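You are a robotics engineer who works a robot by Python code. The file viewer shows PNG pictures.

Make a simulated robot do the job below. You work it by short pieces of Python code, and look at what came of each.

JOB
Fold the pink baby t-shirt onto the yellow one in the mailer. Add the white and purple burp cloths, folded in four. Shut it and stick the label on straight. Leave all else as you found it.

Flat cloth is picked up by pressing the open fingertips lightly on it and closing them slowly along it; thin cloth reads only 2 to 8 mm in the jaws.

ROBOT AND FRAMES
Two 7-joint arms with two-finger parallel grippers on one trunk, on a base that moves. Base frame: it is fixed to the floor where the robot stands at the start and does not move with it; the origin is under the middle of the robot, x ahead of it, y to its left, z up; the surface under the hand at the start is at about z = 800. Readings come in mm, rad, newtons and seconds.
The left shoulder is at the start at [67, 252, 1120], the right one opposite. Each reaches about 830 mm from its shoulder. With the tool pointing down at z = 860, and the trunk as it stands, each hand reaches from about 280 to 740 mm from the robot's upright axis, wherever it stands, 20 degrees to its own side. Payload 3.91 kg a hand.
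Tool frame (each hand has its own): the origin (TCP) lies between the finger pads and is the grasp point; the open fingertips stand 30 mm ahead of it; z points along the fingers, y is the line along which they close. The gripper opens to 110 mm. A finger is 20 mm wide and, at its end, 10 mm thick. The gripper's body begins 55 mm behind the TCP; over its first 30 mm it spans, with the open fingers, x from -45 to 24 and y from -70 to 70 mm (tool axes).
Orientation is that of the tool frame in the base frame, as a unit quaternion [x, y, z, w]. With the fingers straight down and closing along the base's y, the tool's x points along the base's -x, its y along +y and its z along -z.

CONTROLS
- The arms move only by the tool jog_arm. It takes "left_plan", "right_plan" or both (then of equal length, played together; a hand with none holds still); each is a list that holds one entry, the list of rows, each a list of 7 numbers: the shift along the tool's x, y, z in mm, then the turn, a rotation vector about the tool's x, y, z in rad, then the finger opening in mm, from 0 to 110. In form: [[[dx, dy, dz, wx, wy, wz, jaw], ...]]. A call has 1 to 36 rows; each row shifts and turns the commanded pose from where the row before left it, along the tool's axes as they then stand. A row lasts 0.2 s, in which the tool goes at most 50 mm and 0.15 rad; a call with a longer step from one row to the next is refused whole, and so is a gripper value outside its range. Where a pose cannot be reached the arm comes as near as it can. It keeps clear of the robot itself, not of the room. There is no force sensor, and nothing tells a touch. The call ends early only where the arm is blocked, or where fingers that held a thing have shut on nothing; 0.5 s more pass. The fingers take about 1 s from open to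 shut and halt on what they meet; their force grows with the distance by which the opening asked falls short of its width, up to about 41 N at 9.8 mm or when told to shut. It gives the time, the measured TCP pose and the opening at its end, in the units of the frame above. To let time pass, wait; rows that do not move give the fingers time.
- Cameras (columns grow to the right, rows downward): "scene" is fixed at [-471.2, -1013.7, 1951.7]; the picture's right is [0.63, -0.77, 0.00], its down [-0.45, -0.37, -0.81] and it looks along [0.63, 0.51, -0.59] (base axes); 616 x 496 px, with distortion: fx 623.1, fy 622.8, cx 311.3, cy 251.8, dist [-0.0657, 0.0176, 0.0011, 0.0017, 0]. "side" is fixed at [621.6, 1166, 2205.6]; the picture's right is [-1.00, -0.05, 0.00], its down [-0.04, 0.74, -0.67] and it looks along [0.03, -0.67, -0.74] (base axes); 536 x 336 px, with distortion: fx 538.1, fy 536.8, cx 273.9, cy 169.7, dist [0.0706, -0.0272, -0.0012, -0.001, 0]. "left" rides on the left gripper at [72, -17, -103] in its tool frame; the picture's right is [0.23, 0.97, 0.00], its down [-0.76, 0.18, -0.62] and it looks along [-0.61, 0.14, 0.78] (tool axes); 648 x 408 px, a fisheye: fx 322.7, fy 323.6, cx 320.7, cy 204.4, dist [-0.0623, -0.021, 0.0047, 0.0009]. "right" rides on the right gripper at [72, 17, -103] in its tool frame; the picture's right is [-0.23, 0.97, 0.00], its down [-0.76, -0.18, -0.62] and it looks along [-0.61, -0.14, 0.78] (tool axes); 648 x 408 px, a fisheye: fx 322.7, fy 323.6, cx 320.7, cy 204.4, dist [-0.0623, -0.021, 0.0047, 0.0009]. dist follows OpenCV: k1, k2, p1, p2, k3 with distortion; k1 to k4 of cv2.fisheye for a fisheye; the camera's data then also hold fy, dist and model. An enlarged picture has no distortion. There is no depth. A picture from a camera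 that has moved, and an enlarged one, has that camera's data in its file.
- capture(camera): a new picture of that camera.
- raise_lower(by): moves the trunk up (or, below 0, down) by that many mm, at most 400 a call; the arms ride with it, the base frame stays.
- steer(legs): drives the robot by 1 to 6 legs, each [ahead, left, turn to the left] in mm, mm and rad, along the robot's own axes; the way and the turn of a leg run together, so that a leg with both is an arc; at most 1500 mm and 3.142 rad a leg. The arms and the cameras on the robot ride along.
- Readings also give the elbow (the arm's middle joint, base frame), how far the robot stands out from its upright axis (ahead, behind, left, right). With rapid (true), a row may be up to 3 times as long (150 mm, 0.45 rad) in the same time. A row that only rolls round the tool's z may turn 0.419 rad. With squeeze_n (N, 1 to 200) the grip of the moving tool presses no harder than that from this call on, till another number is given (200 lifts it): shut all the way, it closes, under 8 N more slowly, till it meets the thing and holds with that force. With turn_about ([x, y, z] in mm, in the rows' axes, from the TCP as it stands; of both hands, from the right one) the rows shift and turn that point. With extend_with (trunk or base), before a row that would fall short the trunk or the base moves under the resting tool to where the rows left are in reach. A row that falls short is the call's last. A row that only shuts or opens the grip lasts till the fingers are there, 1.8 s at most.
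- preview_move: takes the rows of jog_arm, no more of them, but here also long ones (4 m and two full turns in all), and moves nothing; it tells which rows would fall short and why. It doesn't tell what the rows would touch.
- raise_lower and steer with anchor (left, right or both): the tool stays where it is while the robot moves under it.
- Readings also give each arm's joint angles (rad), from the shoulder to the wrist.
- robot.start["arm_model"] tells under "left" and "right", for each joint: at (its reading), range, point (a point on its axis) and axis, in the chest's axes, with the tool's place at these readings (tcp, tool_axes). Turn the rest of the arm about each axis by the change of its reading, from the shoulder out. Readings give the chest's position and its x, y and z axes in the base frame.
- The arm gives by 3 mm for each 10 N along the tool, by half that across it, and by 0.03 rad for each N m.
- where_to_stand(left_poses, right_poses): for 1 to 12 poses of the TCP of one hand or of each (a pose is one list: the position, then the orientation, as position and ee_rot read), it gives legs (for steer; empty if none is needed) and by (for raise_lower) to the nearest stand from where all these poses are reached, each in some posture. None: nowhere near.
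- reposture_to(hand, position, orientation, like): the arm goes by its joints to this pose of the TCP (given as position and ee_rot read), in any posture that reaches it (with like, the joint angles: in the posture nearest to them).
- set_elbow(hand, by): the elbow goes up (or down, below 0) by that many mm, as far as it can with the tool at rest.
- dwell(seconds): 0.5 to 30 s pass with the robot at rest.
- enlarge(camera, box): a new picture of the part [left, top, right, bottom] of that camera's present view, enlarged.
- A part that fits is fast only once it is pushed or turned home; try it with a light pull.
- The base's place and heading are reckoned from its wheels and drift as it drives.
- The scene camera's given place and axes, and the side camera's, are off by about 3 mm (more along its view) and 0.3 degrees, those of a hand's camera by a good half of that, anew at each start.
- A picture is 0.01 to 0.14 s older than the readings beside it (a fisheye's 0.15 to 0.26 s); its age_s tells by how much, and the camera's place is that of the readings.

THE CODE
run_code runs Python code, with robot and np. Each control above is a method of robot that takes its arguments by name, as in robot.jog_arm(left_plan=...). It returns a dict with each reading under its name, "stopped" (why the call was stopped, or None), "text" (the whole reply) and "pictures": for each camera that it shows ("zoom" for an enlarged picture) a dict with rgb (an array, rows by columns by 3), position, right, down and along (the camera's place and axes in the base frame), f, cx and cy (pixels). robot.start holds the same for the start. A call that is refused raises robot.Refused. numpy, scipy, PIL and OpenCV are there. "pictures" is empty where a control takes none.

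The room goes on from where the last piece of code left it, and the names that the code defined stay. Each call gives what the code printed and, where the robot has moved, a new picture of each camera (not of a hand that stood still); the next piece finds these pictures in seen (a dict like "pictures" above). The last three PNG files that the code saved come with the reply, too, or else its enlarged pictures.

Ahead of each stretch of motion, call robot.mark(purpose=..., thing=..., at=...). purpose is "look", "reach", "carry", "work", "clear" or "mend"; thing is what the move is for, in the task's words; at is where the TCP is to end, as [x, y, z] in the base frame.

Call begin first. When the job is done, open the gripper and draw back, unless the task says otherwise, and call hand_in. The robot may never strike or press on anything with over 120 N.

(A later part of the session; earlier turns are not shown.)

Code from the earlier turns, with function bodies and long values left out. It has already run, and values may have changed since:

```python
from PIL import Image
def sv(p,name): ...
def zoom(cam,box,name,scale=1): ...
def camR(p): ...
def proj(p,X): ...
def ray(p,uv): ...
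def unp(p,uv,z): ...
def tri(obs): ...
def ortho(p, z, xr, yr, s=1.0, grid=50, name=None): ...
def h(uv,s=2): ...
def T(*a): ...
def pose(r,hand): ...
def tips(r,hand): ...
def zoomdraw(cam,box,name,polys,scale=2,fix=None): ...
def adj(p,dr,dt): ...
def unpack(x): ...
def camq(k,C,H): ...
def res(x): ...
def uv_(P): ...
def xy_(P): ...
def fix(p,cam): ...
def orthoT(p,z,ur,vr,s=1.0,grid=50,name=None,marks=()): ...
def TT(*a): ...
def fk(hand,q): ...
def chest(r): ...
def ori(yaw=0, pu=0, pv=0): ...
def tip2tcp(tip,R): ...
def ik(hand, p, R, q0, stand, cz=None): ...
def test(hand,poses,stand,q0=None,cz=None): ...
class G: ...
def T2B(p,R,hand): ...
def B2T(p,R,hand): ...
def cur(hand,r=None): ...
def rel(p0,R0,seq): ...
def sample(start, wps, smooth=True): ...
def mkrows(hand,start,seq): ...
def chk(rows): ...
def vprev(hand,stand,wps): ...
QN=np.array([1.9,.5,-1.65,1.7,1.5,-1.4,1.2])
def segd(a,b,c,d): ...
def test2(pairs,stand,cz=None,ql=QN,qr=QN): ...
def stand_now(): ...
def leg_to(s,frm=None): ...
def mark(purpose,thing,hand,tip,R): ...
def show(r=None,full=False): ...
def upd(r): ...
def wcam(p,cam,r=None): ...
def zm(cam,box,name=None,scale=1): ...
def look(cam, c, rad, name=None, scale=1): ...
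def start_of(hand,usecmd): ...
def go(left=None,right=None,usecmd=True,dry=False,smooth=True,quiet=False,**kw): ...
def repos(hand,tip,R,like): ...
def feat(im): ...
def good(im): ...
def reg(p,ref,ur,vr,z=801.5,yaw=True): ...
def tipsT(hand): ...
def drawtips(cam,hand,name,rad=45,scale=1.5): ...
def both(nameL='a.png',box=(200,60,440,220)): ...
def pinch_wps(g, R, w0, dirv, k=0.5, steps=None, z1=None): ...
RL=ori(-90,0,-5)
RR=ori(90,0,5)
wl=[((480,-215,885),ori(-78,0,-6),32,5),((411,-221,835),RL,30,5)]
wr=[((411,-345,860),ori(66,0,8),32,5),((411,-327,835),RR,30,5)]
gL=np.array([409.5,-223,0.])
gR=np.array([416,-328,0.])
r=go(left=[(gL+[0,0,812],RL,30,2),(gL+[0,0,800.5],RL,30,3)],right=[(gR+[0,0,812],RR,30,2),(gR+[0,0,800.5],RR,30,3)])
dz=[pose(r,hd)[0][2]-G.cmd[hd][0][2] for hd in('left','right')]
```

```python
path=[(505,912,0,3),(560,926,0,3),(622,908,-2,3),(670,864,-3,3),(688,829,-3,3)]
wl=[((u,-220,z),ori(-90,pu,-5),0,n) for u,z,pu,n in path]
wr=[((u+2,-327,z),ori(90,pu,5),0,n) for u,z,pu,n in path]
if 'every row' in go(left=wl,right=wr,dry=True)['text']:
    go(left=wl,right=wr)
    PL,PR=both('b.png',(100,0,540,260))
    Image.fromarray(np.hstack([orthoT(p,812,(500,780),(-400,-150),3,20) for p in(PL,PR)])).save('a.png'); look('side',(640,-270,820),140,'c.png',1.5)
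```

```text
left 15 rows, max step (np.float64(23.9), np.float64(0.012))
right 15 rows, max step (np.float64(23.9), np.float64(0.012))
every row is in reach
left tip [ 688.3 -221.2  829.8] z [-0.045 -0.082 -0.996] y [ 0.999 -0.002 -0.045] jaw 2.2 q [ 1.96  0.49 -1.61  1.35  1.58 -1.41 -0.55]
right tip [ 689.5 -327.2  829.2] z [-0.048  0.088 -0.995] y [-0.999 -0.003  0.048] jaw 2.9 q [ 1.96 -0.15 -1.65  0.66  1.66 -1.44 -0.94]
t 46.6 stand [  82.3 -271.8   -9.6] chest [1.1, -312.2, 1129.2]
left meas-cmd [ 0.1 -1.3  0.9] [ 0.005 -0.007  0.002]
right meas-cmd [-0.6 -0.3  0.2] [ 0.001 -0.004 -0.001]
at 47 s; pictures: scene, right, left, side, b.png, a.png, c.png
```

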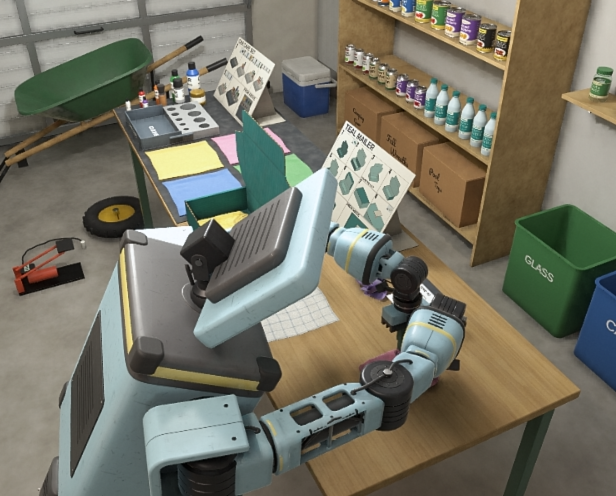

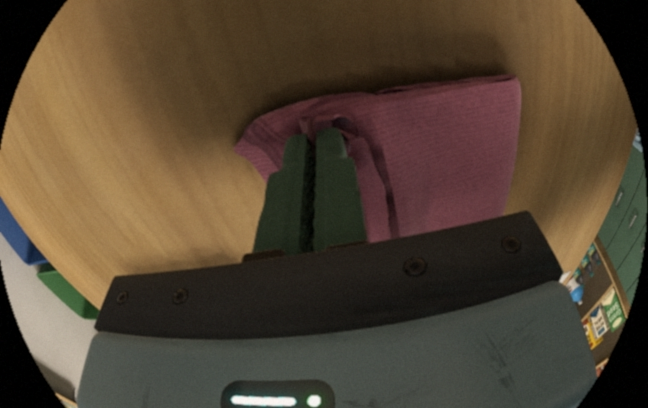

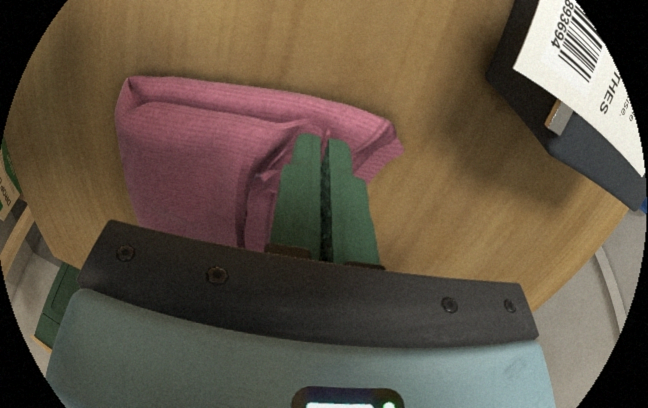

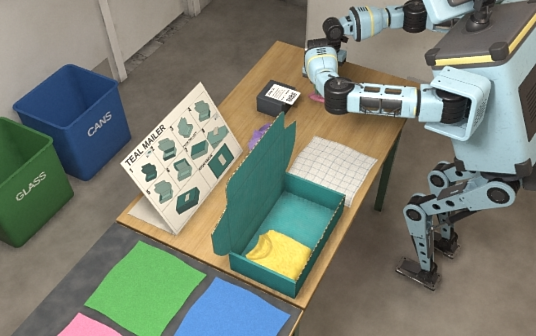

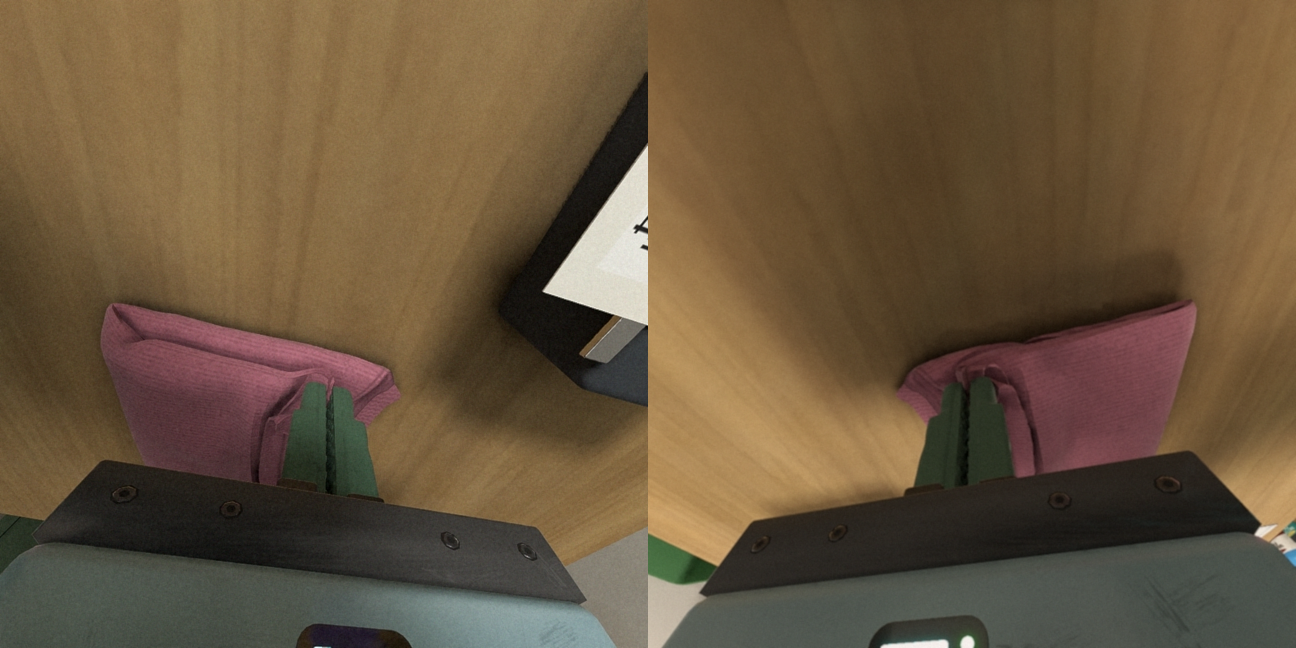

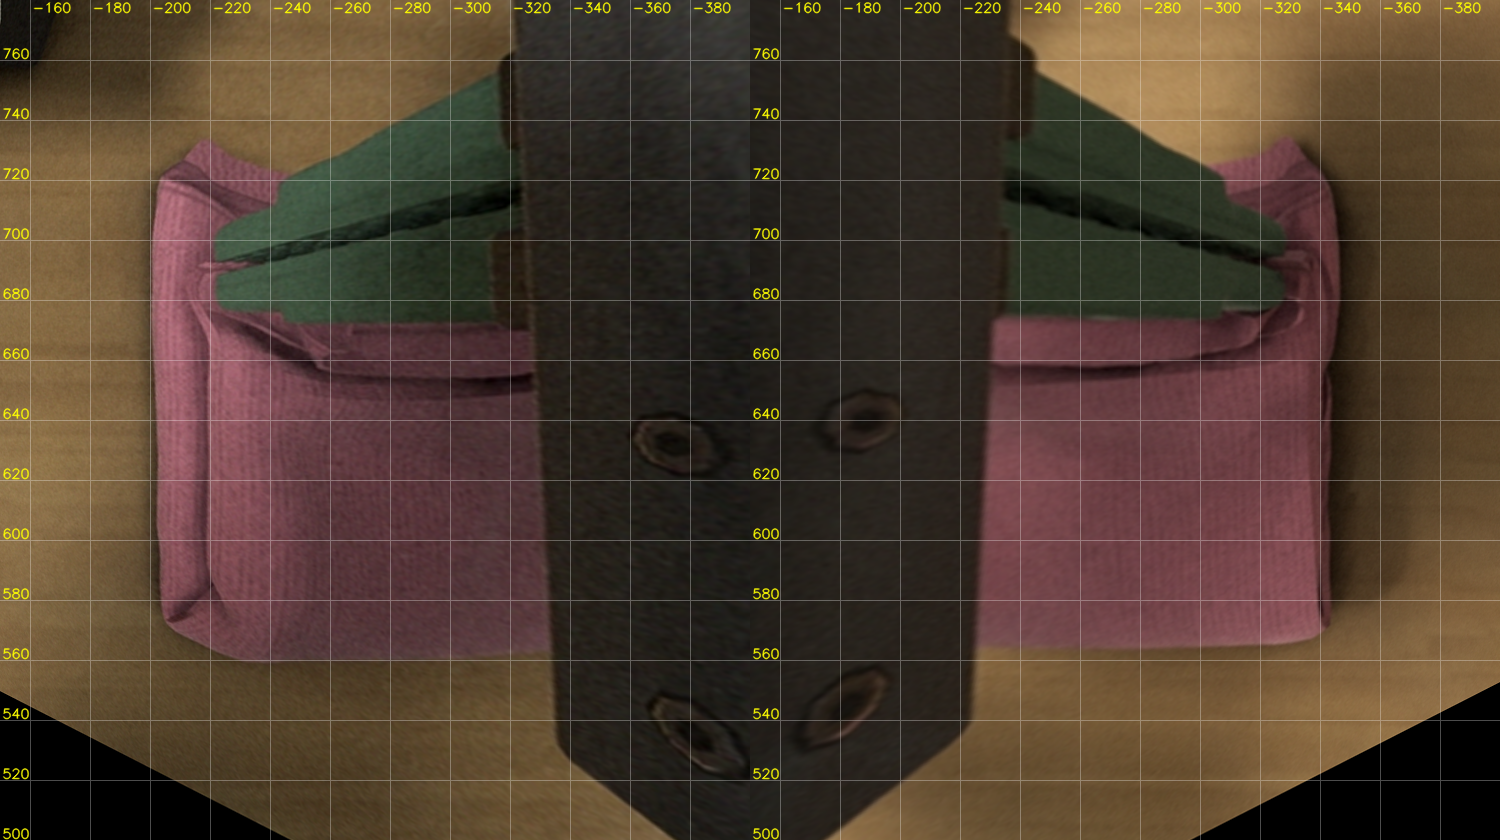

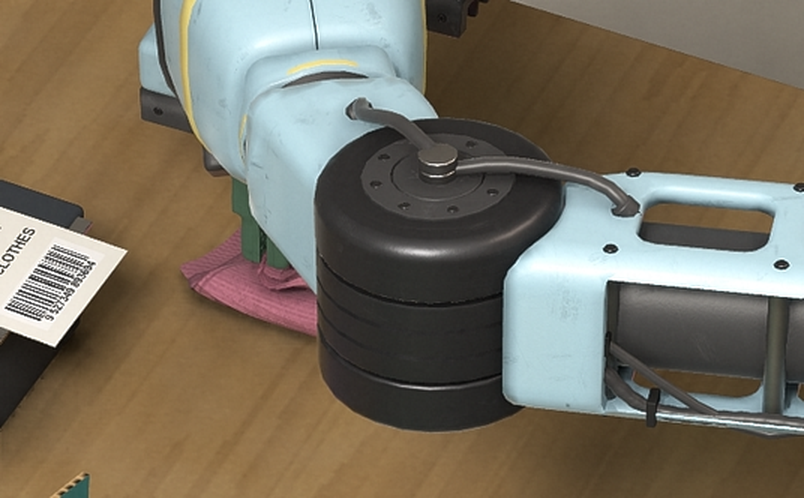

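```python
path=[(695,826,0,16,2),(722,826,10,28,3),(748,830,17,28,3),(745,868,20,30,2)]
wl=[((u,-222,z),ori(-90,pu,-5),j,n) for u,z,pu,j,n in path]+[((690,-215,900),ori(-75,12,-5),34,3)]
wr=[((u+1,-326,z),ori(90,pu,5),j,n) for u,z,pu,j,n in path]+[((690,-370,905),ori(75,12,5),34,3)]
if 'every row' in go(left=wl,right=wr,dry=True)['text']:
    mark('clear','pink baby t-shirt','left',wl[-1][0],wl[-1][1])
    go(left=wl,right=wr)
    PL,PR=both('b.png',(140,20,500,260))
    Image.fromarray(np.hstack([orthoT(p,815,(500,780),(-400,-150),3,20) for p in(PL,PR)])).save('a.png'); look('side',(640,-270,820),140,'c.png',1.5)
```

```text
left 13 rows, max step (np.float64(26.5), np.float64(0.099))
right 13 rows, max step (np.float64(35.2), np.float64(0.099))
every row is in reach
left tip [ 691.  -216.1  901.1] z [ 0.208 -0.089 -0.974] y [0.945 0.276 0.177] jaw 34.3 q [ 2.08  0.61 -1.6   1.64  1.41 -1.39 -0.08]
right tip [ 689.7 -370.4  905.9] z [ 0.208  0.089 -0.974] y [-0.945  0.275 -0.177] jaw 33.8 q [ 2.15  0.17 -1.71  1.25  1.58 -1.28 -0.38]
t 50.2 stand [  82.3 -271.8   -9.6] chest [1.1, -312.1, 1129.3]
left meas-cmd [ 1.  -0.9  1.1] [-0.004 -0.    -0.   ]
right meas-cmd [-0.3 -0.5  0.9] [ 0.004 -0.001  0.001]
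at 50 s; pictures: scene, right, left, side, b.png, a.png, c.png
```

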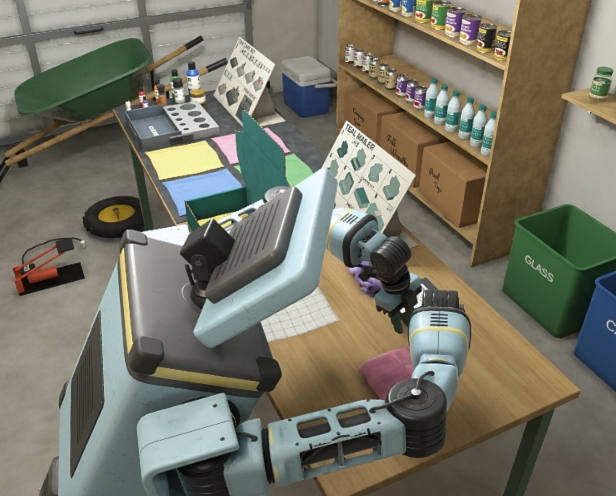

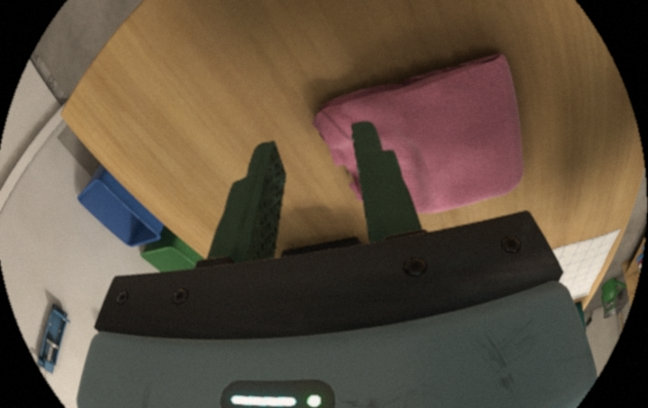

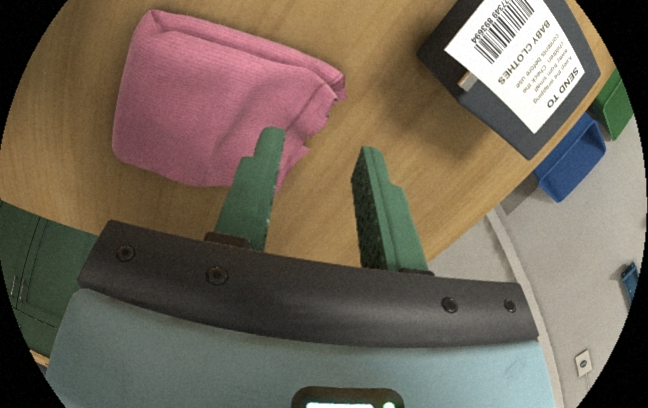

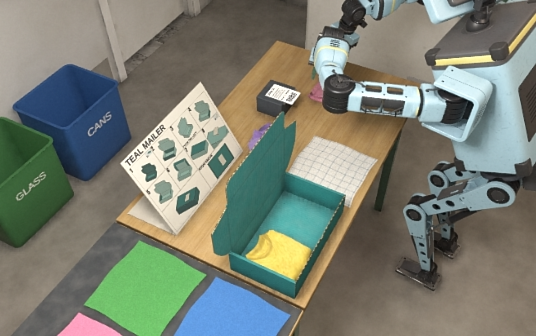

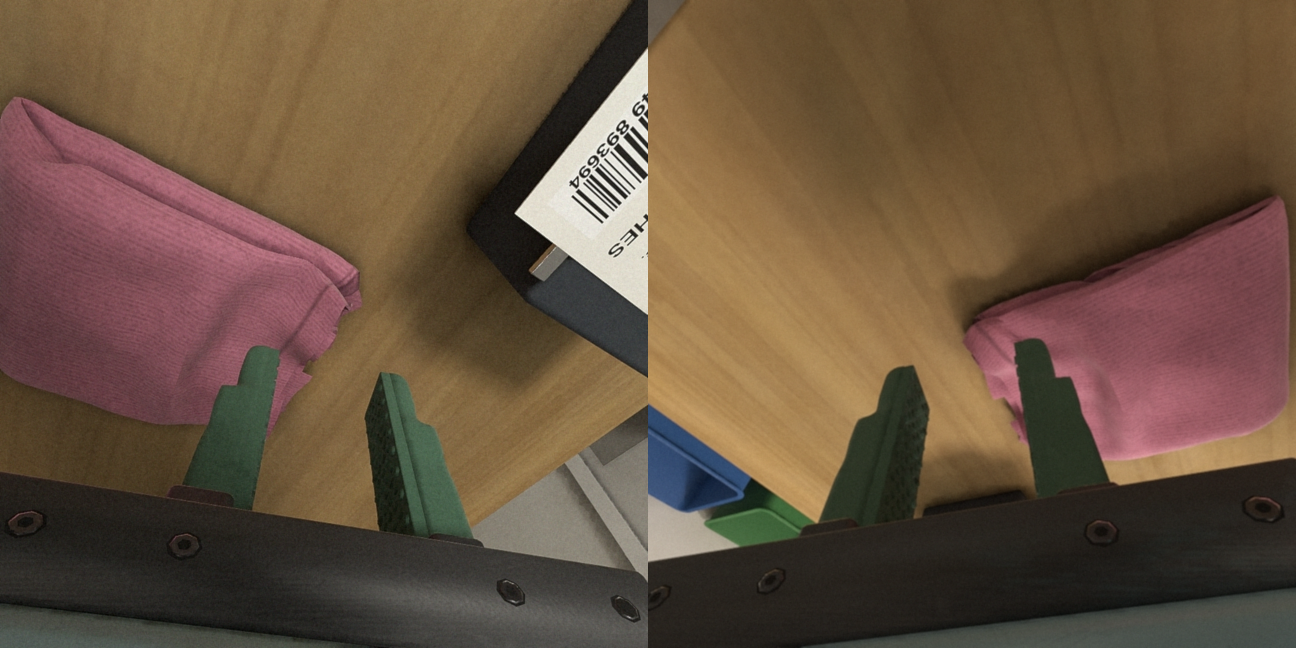

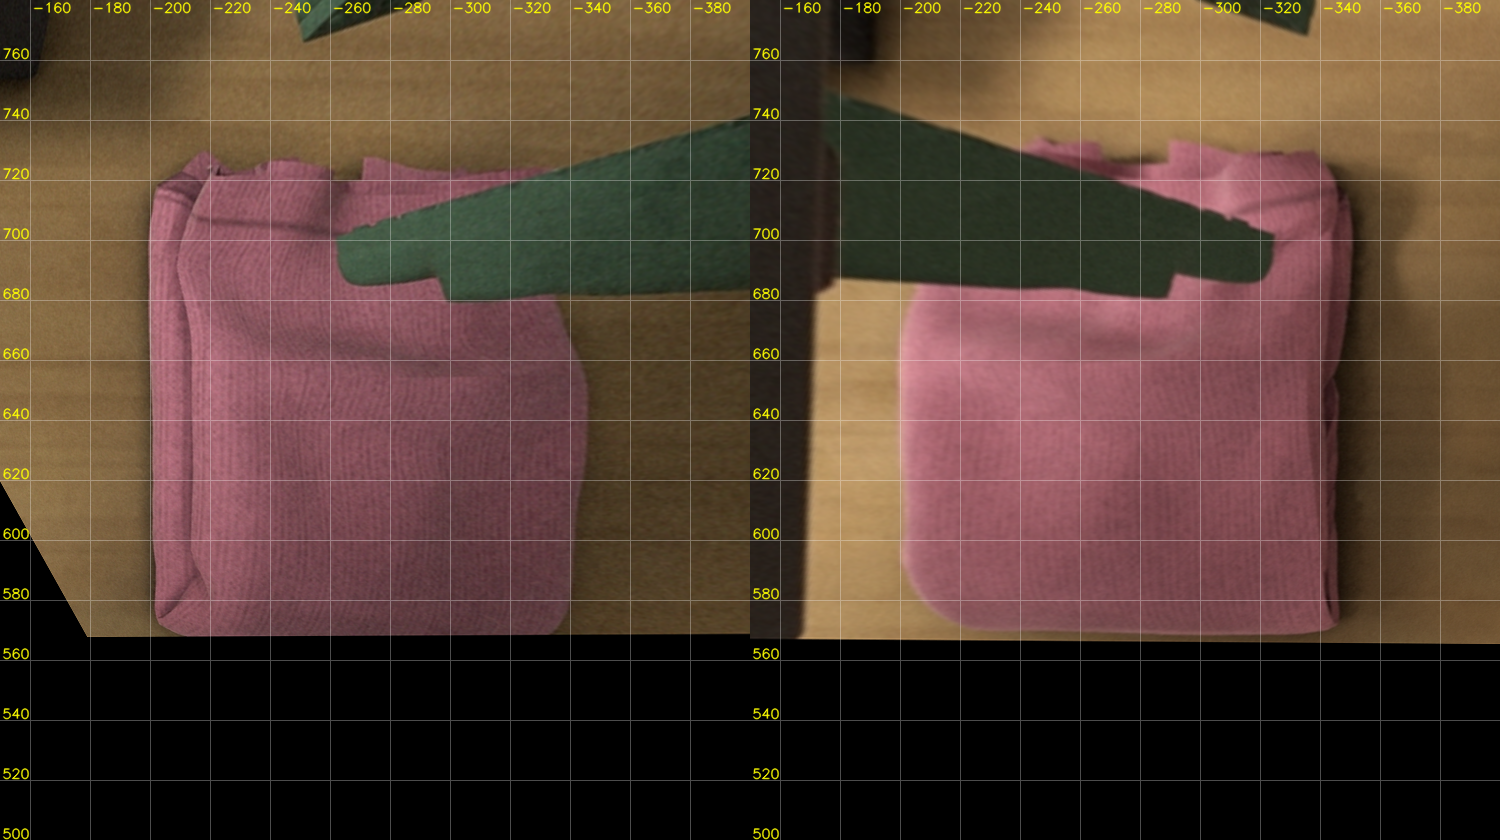

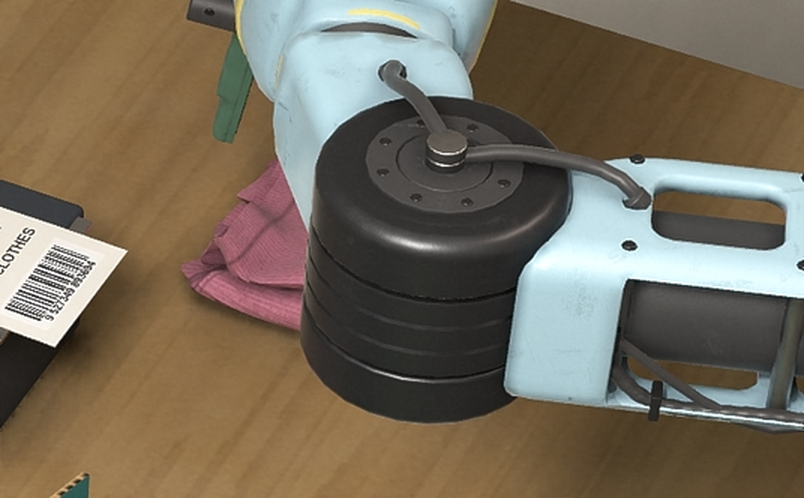

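```python
def flapgap(pts,tip):
    # least distance of the forearm / hand axis to the standing lid with its flaps
    vs=np.linspace(197,688,50); P=np.array([(591,v,z) for v in vs for z in np.linspace(890,1065 if (v<277 or v>606) else 1185,12)])
    t=np.linspace(0,1,20)[:,None]; out=[]
    for a,b in((pts[1],pts[3]),(pts[3],pts[5]),(pts[5],np.array(tip,float))):
        out.append(np.linalg.norm((a+(b-a)*t)[:,None]-P[None],axis=2).min())
    return np.round(out)
def test(hand,poses,stand,q0=None,cz=None):
    q=QN if q0 is None else np.array(q0)
    for tip,R in poses:
        q,e,er,pts=ik(hand,tip2tcp(tip,R),R,q,stand,cz); print(hand,np.round(tip),q.round(2),'err %.0f %.2f'%(e,er),'elbow',pts[3].round(),'lid gap',flapgap(pts,tip))
    return q
s2=(85,-100,-3)
test('left',[((500,-50,1060),ori(0)),((490,250,1080),ori(60,15)),((560,519,960),ori(90,35)),((425,519,835),ori(90,15))],s2)
test('left',[((590,-35+40,800),ori(0)),((590,-230,800),ori(0)),((590,-40,805),ori(0,0,-20)),((590,10,805),ori(0))],s2)
test('right',[((385,5,800),ori(0)),((385,-230,800),ori(0)),((385,-40,805),ori(0,0,-20)),((385,10,805),ori(0))],s2)
test('left',[((380,-25,800),ori(-90,0,-5)),((620,-25,805),ori(-90,10,-5)),((500,-70,805),ori(-90,10)),((420,360,805),ori(-90,10))],s2)
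test('left',[((750,82,810),ori(0,20))],s2);test('right',[((750,82,810),ori(0,30,20))],s2);
```

```text
left [ 500  -50 1060] [ 2.37  0.45 -1.42  1.9   1.93 -1.74  1.56] err 0 0.00 elbow [ 468.  251. 1218.] lid gap [130. 130. 263.]
left [ 490  250 1080] [ 2.45  1.4  -1.35  2.24  1.79 -1.83  1.96] err 0 0.00 elbow [ 259.  467. 1158.] lid gap [332. 193. 102.]
left [560 519 960] [ 2.32  1.83 -1.7   1.74  1.55 -1.09  1.54] err 0 0.00 elbow [ 130.  480. 1102.] lid gap [432. 157.  33.]
left [425 519 835] [ 2.17  2.01 -1.85  1.87  1.49 -1.15  1.49] err 0 0.00 elbow [  68.  467. 1099.] lid gap [432. 223. 175.]
left [590   5 800] [ 1.92  0.56 -1.68  1.74  1.42 -1.41  1.25] err 0 0.00 elbow [ 467.  283. 1074.] lid gap [124.  78. 192.]
left [ 590 -230  800] [ 1.89 -0.14 -1.65  1.1   1.45 -1.44  1.3 ] err 0 0.00 elbow [ 481.   56. 1063.] lid gap [179. 179. 427.]
left [590 -40 805] [ 1.79  0.64 -1.53  1.77  1.47 -1.17  1.15] err 0 0.00 elbow [ 449.  308. 1044.] lid gap [142.  76. 162.]
left [590  10 805] [ 1.91  0.57 -1.65  1.75  1.41 -1.44  1.24] err 0 0.00 elbow [ 465.  288. 1071.] lid gap [127.  78. 187.]
right [385   5 800] [ 1.84 -0.15 -1.71  1.79  1.33 -1.52  1.91] err 0 0.00 elbow [ 458. -294. 1043.] lid gap [508. 282. 282.]
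right [ 385 -230  800] [ 1.9   0.6  -1.8   2.38  1.24 -1.45  1.77] err 0 0.00 elbow [ 416. -534. 1066.] lid gap [710. 474. 474.]
right [385 -40 805] [ 1.88 -0.24 -1.76  1.67  1.49 -1.78  1.9 ] err 0 0.00 elbow [ 453. -262. 1056.] lid gap [480. 262. 262.]
right [385  10 805] [ 1.83 -0.16 -1.69  1.78  1.33 -1.54  1.9 ] err 0 0.00 elbow [ 457. -290. 1041.] lid gap [505. 278. 278.]
left [380 -25 800] [ 1.96  0.55 -1.88  2.42  1.2  -1.32  0.4 ] err 0 0.00 elbow [ 468.  283. 1081.] lid gap [123. 123. 293.]
left [620 -25 805] [ 2.02  0.52 -1.81  1.76  1.32 -1.2  -0.21] err 0 0.00 elbow [ 475.  273. 1098.] lid gap [117.  82. 203.]
left [500 -70 805] [ 2.01  0.38 -1.84  2.06  1.22 -1.38  0.23] err 0 0.00 elbow [ 489.  228. 1096.] lid gap [107. 107. 287.]
left [420 360 805] [ 1.9   1.86 -1.8   2.3   1.25 -1.1  -1.01] err 0 0.00 elbow [ 116.  479. 1124.] lid gap [432. 209. 183.]
left [750  82 810] [ 1.95  0.6  -1.7   1.42  1.21 -1.15  0.98] err 0 0.00 elbow [ 462.  296. 1082.] lid gap [129.  22. 142.]
right [750  82 810] [ 1.79 -0.35 -1.57  0.65  1.01 -0.85  1.21] err 9 0.03 elbow [ 437. -228. 1039.] lid gap [452. 196. 183.]
at 50 s; pictures: none, as the robot has not moved
```

```python
vprev('left',s2,[((580,-100,900),ori(-90)),((500,-50,1060),ori(0)),((490,250,1080),ori(60,15)),((560,519,960),ori(90,35)),((425,519,835),ori(90,15)),((440,519,950),ori(90,15)),((480,200,980),ori(30)),((590,5,800),ori(0)),((590,-230,800),ori(0))]);
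Rp=ori(-90,9)
wl=[((615,-250,875),ori(-88,10,-2),36,4),((578.5,-272,830),Rp,36,4)]
wr=[((590,-440,930),ori(45,6,3),36,4),((470,-480,950),ori(10,0,0),36,4)]
go(left=wl,right=wr,dry=True);
```

```text
left hand would fall short: row 9 (row 9: the arm would meet the other arm; short by 153.0 mm and 0.0 rad; the last pose is in reach with the trunk moved by 50.0 mm; with extend_with the robot looks for a place from which the rows are in reach)
left 8 rows, max step (np.float64(25.1), np.float64(0.061))
right 8 rows, max step (np.float64(32.2), np.float64(0.155))
every row is in reach
at 50 s; pictures: scene, side
```

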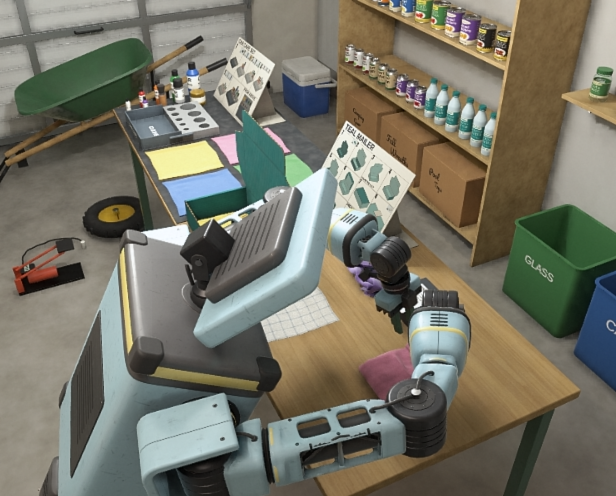

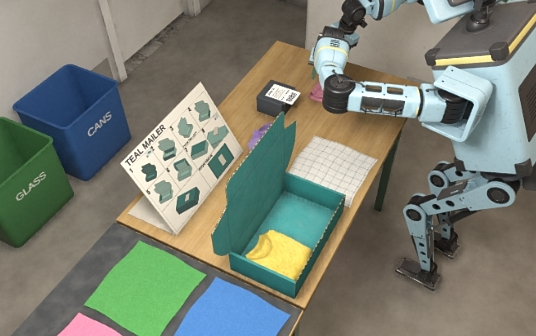

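```python
wl=[((615,-250,875),ori(-88,10,-2),36,4),((578,-272,838),Rp,36,5)]
wr=[((590,-440,930),ori(50,6,3),36,4),((470,-480,940),ori(12,0,0),36,5)]
mark('reach','pink baby t-shirt','left',(578,-272,800),Rp)
go(left=wl,right=wr)
PL=zm('left',(160,20,520,260),'b.png',1.5); PR=look('right',(620,-272,815),110,'c.png',1.5)
Image.fromarray(np.hstack([orthoT(p,810,(500,760),(-400,-150),3,20) for p in(PL,PR)])).save('a.png')
```

```text
left tip [ 578.3 -272.7  838.2] z [ 0.159  0.    -0.987] y [ 0.987 -0.001  0.159] jaw 34.3 q [ 2.    0.46 -1.69  1.87  1.31 -1.45  0.04]
right tip [ 469.3 -480.3  940.6] z [ 0.002  0.001 -1.   ] y [-0.202  0.979  0.   ] jaw 33.8 q [ 2.35  0.68 -1.76  2.12  1.75 -1.45  1.03]
t 52.4 stand [  82.3 -271.8   -9.6] chest [1.1, -312.0, 1128.9]
left meas-cmd [ 0.2 -0.8  0.2] [ 0.001 -0.002 -0.001]
right meas-cmd [-0.7 -0.4  0.6] [ 0.001 -0.002 -0.006]
at 52 s; pictures: scene, right, left, side, b.png, c.png, a.png
```

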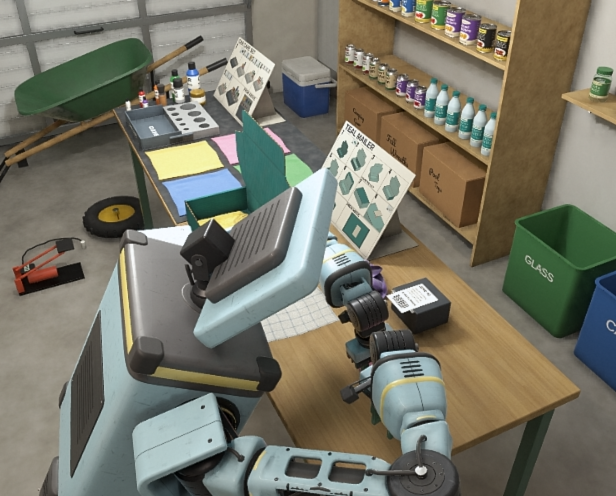

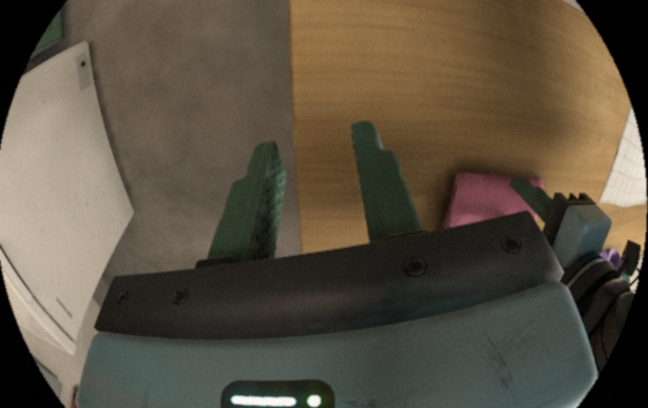

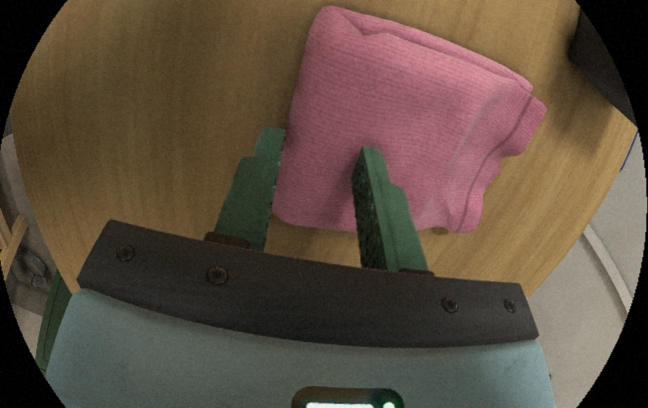

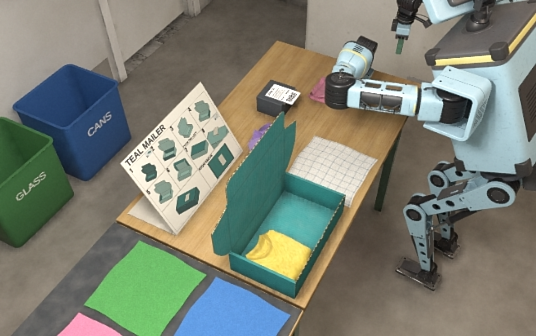

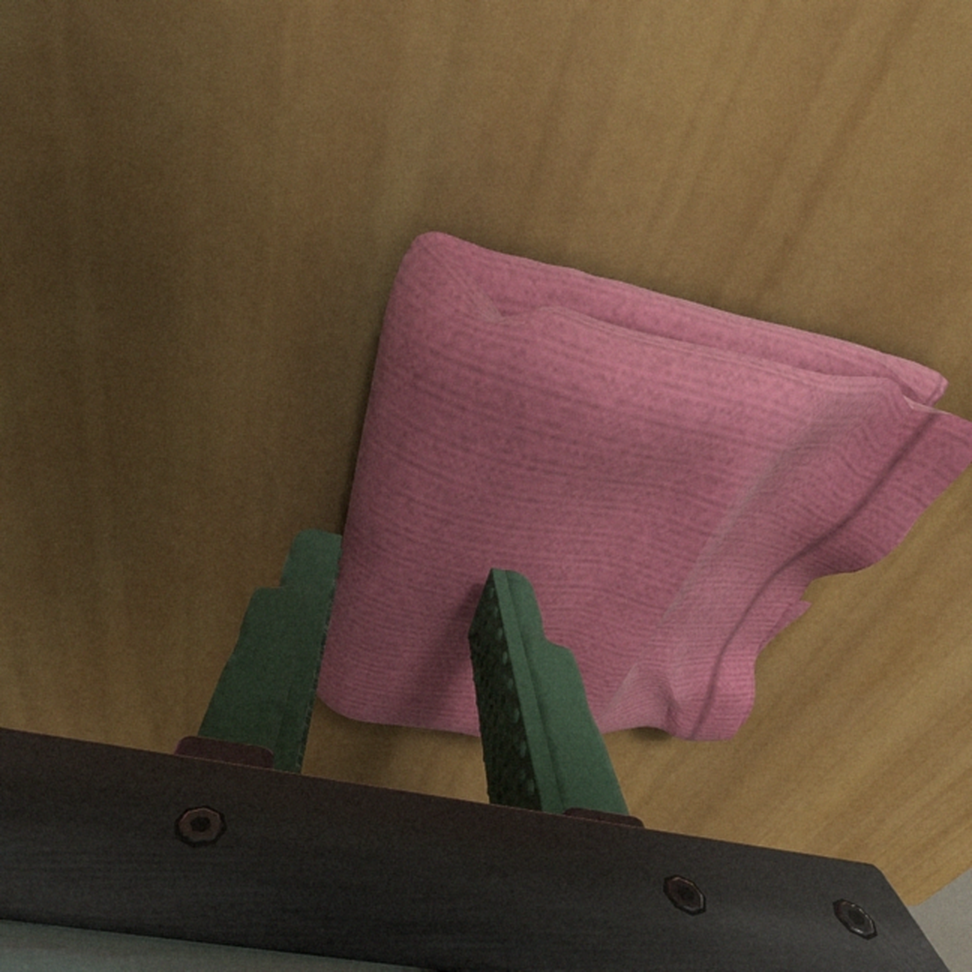

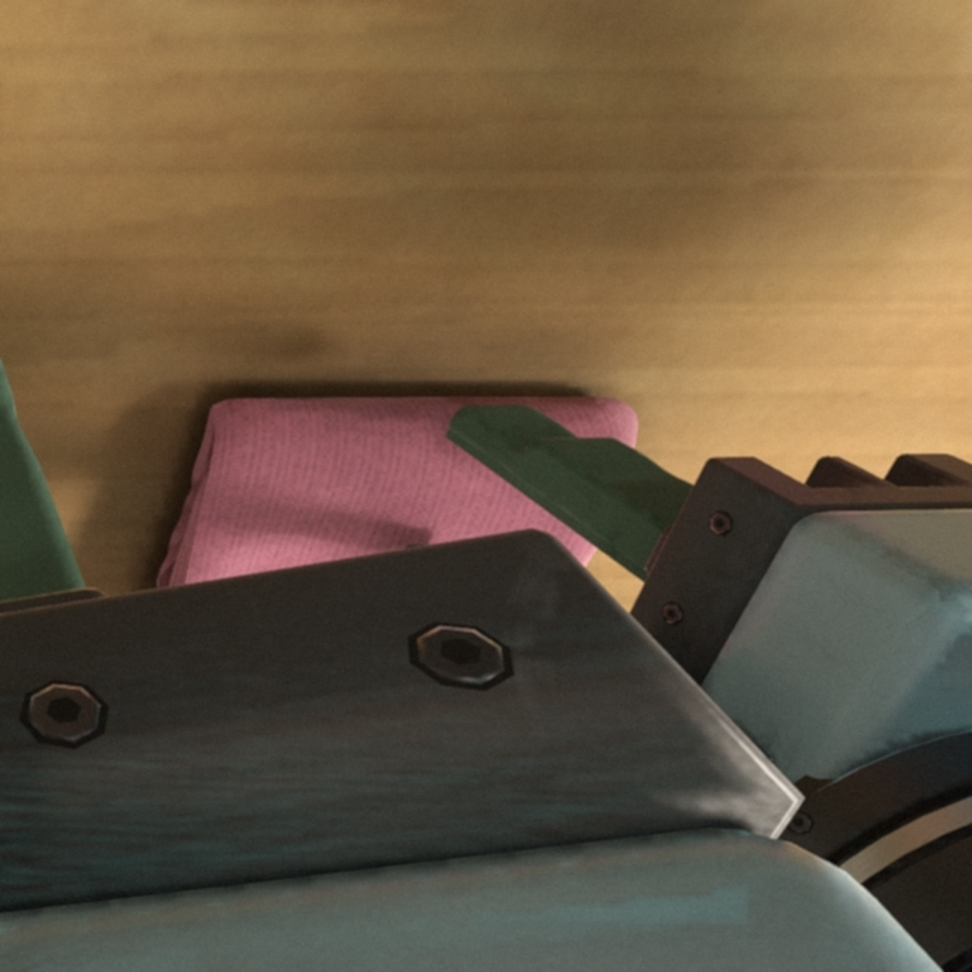

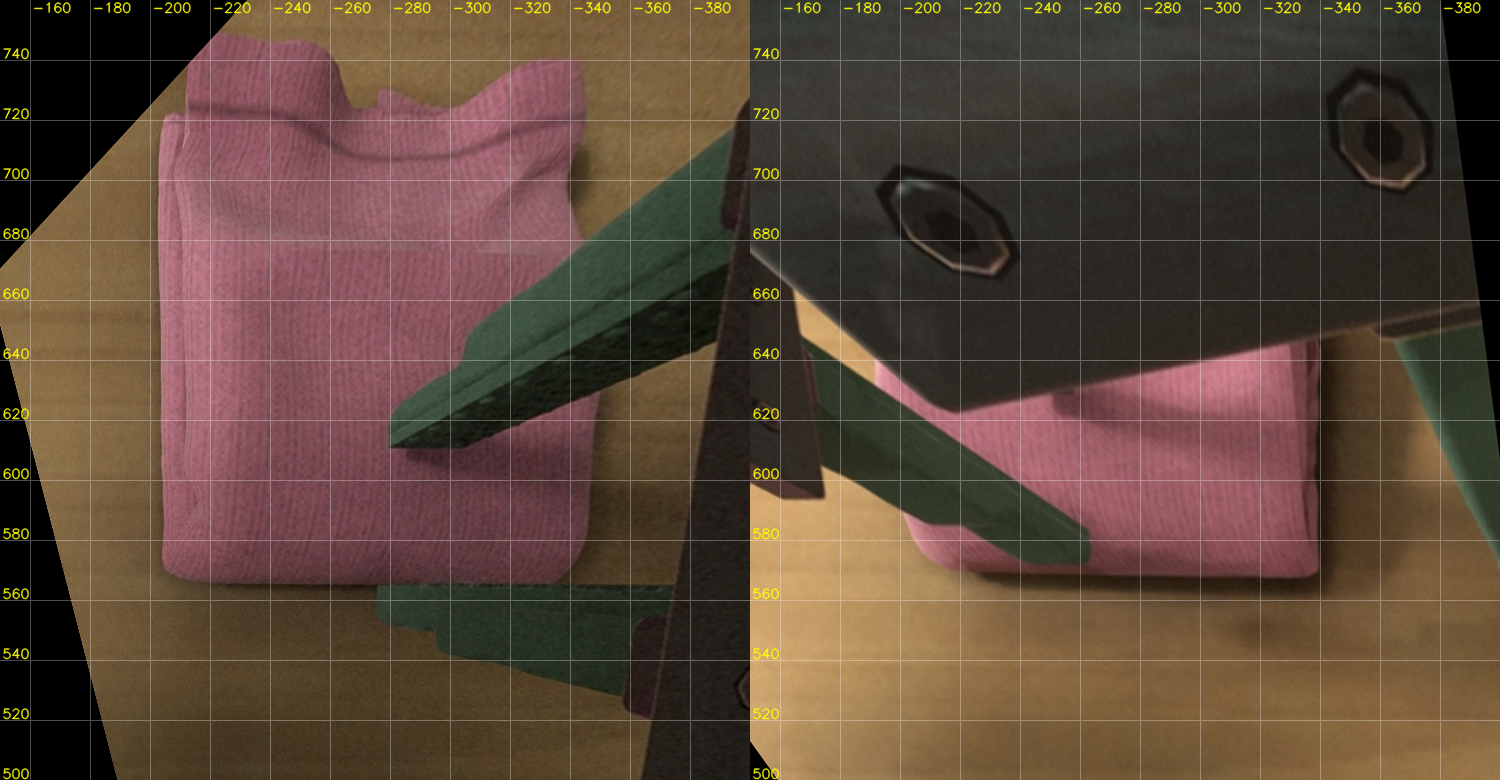

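```python
Rp=ori(-90,8)
r=go(left=[((581,-273,815),Rp,40,2),((581.5,-273,800.7),Rp,40,3)])
a=zm('left',(200,60,440,220))['rgb']; b=look('right',(590,-272,815),70)['rgb']
Image.fromarray(np.hstack([a,b])).save('b.png')
```

```text
left tip [ 582.4 -274.4  804.2] z [ 0.144 -0.004 -0.99 ] y [ 0.99  -0.002  0.144] jaw 38.4 q [ 1.95  0.44 -1.73  1.81  1.27 -1.39  0.02]
right tip [ 469.3 -480.2  940.7] z [ 0.001  0.003 -1.   ] y [-0.206  0.978  0.002] jaw 33.8 q [ 2.34  0.68 -1.76  2.11  1.75 -1.45  1.02]
t 53.7 stand [  82.3 -271.8   -9.6] chest [0.5, -312.1, 1129.5]
left meas-cmd [ 0.7 -1.3  3.5] [-0.004 -0.005 -0.003]
at 54 s; pictures: scene, left, side, b.png
```

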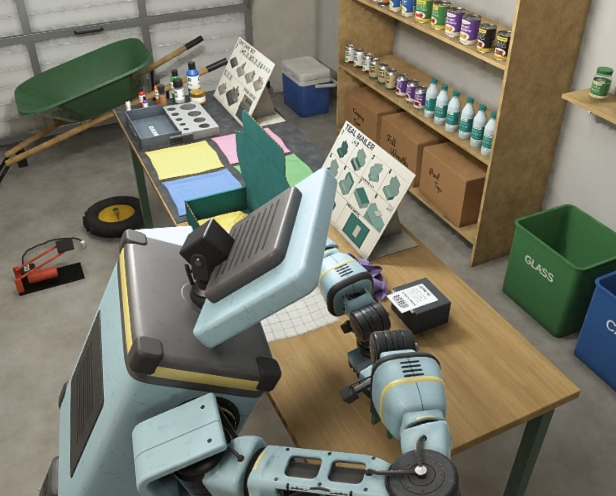

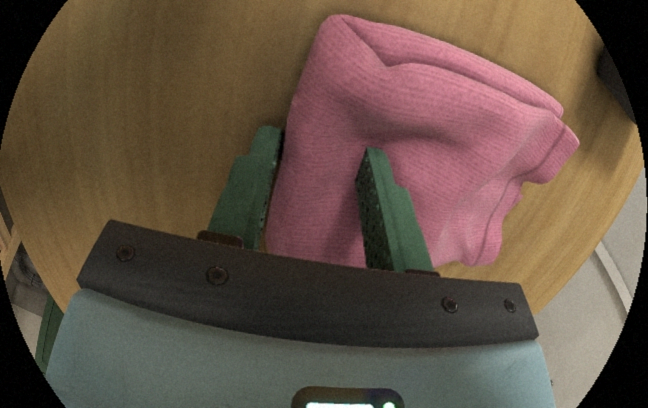

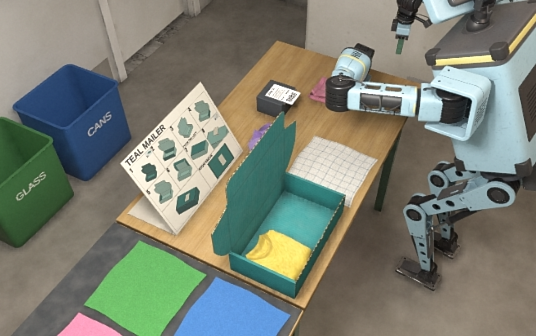

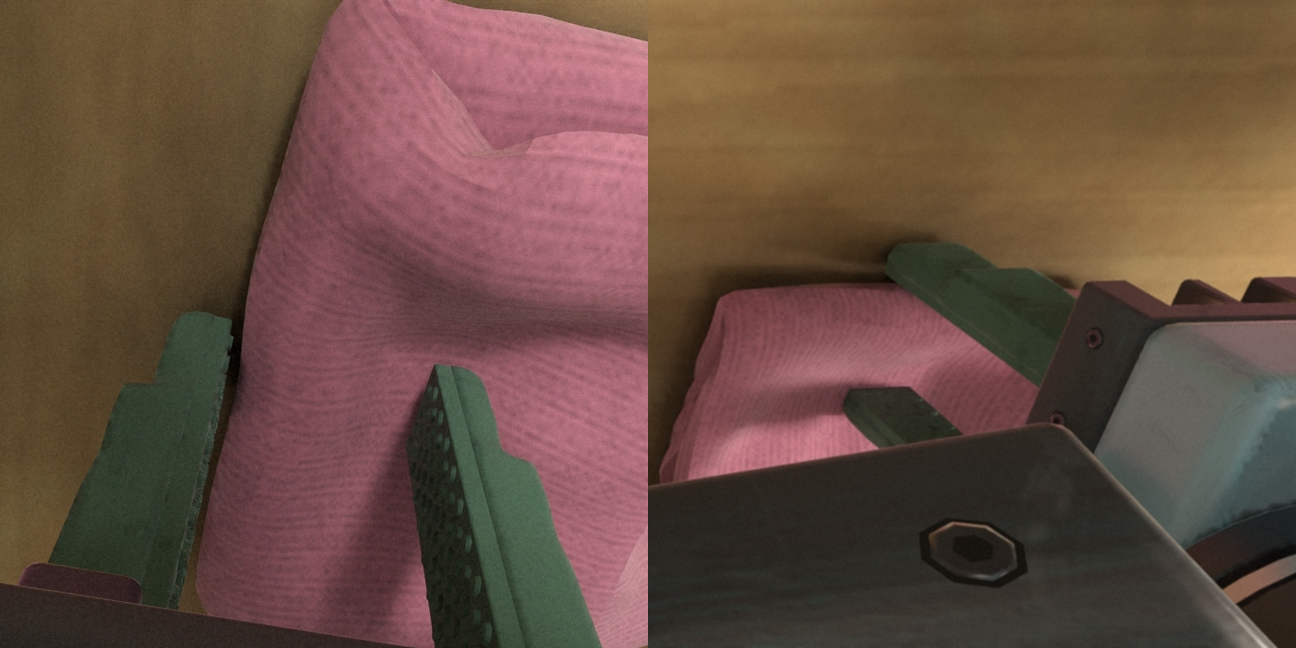

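```python
up=np.array([601.,-273,804.6]); wl=[]
for j,t in[(34,10),(30,11.5),(26,13),(22,15),(18,17),(13,19),(6,20),(0,20),(0,20)]:
    R=ori(-90,t); wl.append((up-R[:,1]*max(j,10)/2,R,j,1))
r=go(left=wl)
a=zm('left',(200,60,440,220))['rgb']; b=look('right',(590,-272,815),70)['rgb']
Image.fromarray(np.hstack([a,b])).save('b.png')
```

```text
left tip [ 596.5 -274.3  805.8] z [ 0.342 -0.004 -0.94 ] y [ 0.94  -0.005  0.342] jaw 7.4 q [ 1.96  0.44 -1.78  1.9   1.04 -1.4   0.15]
right tip [ 469.3 -480.3  940.7] z [ 0.001  0.003 -1.   ] y [-0.206  0.978  0.002] jaw 33.8 q [ 2.34  0.68 -1.76  2.11  1.75 -1.45  1.02]
t 55.9 stand [  82.3 -271.8   -9.6] chest [0.5, -312.2, 1129.5]
left meas-cmd [ 0.2 -1.2  2.9] [-0.002  0.    -0.006]
at 57 s; pictures: scene, left, side, b.png
```

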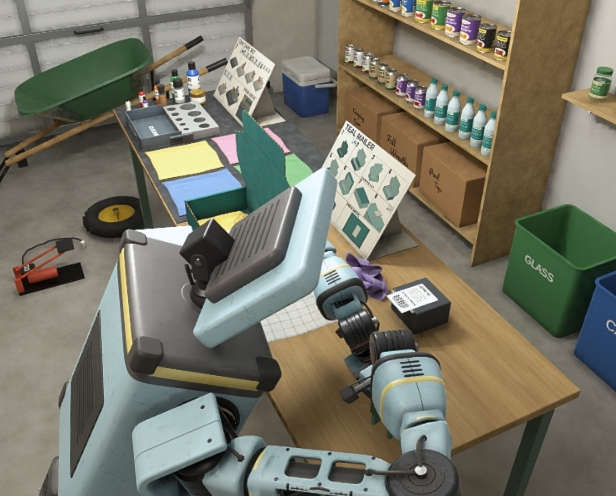

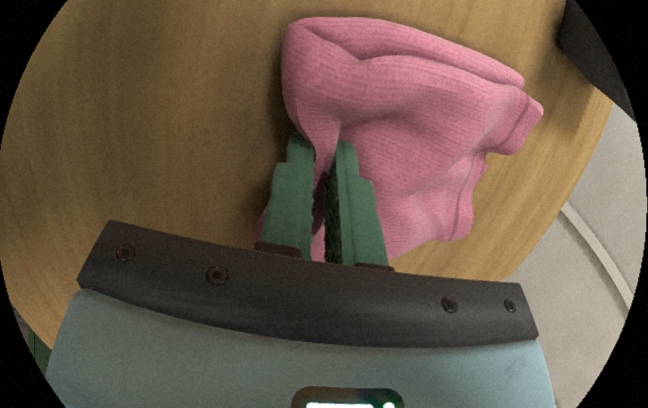

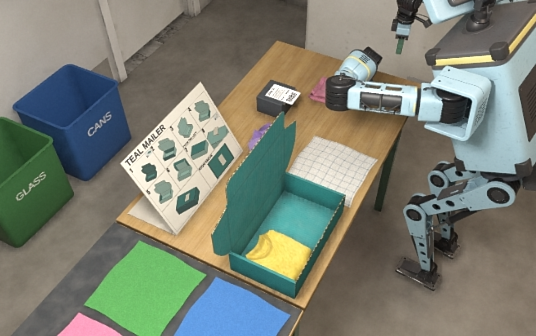

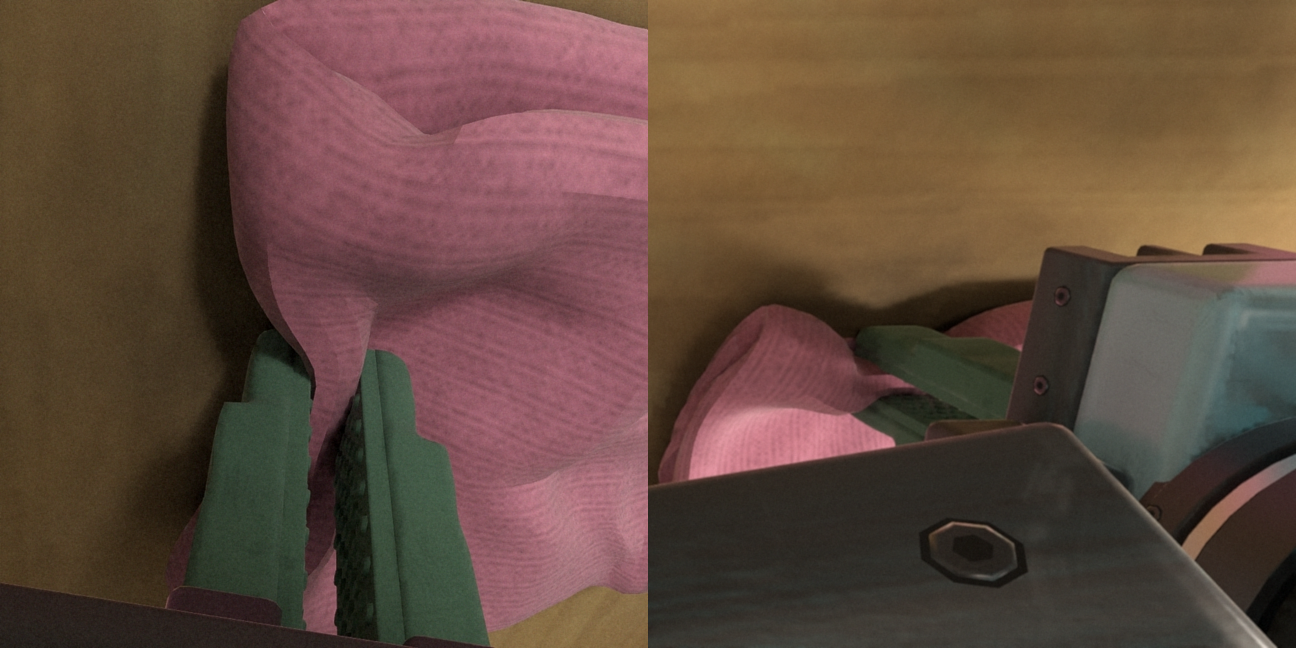

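```python
wl=[((598,-273,840),ori(-90,18),0,3),((595,-270,905),ori(-90,10),0,4),((570,-260,985),ori(-82,0),0,4)]
mark('carry','pink baby t-shirt','left',(425,519,840),ori(90,15))
r=go(left=wl)
look('right',(580,-262,910),110,'a.png',1.2); look('side',(580,-262,910),120,'b.png',1.5); look('scene',(580,-262,910),120,'c.png',1.2);
```

```text
left tip [ 570.3 -260.9  985.9] z [ 0.004 -0.002 -1.   ] y [0.991 0.135 0.003] jaw 6.7 q [ 2.22  0.48 -1.5   1.79  1.74 -1.67  0.05]
right tip [ 469.8 -480.3  940.5] z [-0.001  0.002 -1.   ] y [-0.206  0.979  0.002] jaw 33.8 q [ 2.35  0.68 -1.75  2.11  1.76 -1.46  1.02]
t 60.2 stand [  82.3 -271.8   -9.6] chest [1.3, -312.5, 1127.6]
left meas-cmd [ 0.2 -0.8  0.9] [-0.002 -0.004 -0.004]
at 63 s; pictures: scene, left, side, a.png, b.png, c.png
```

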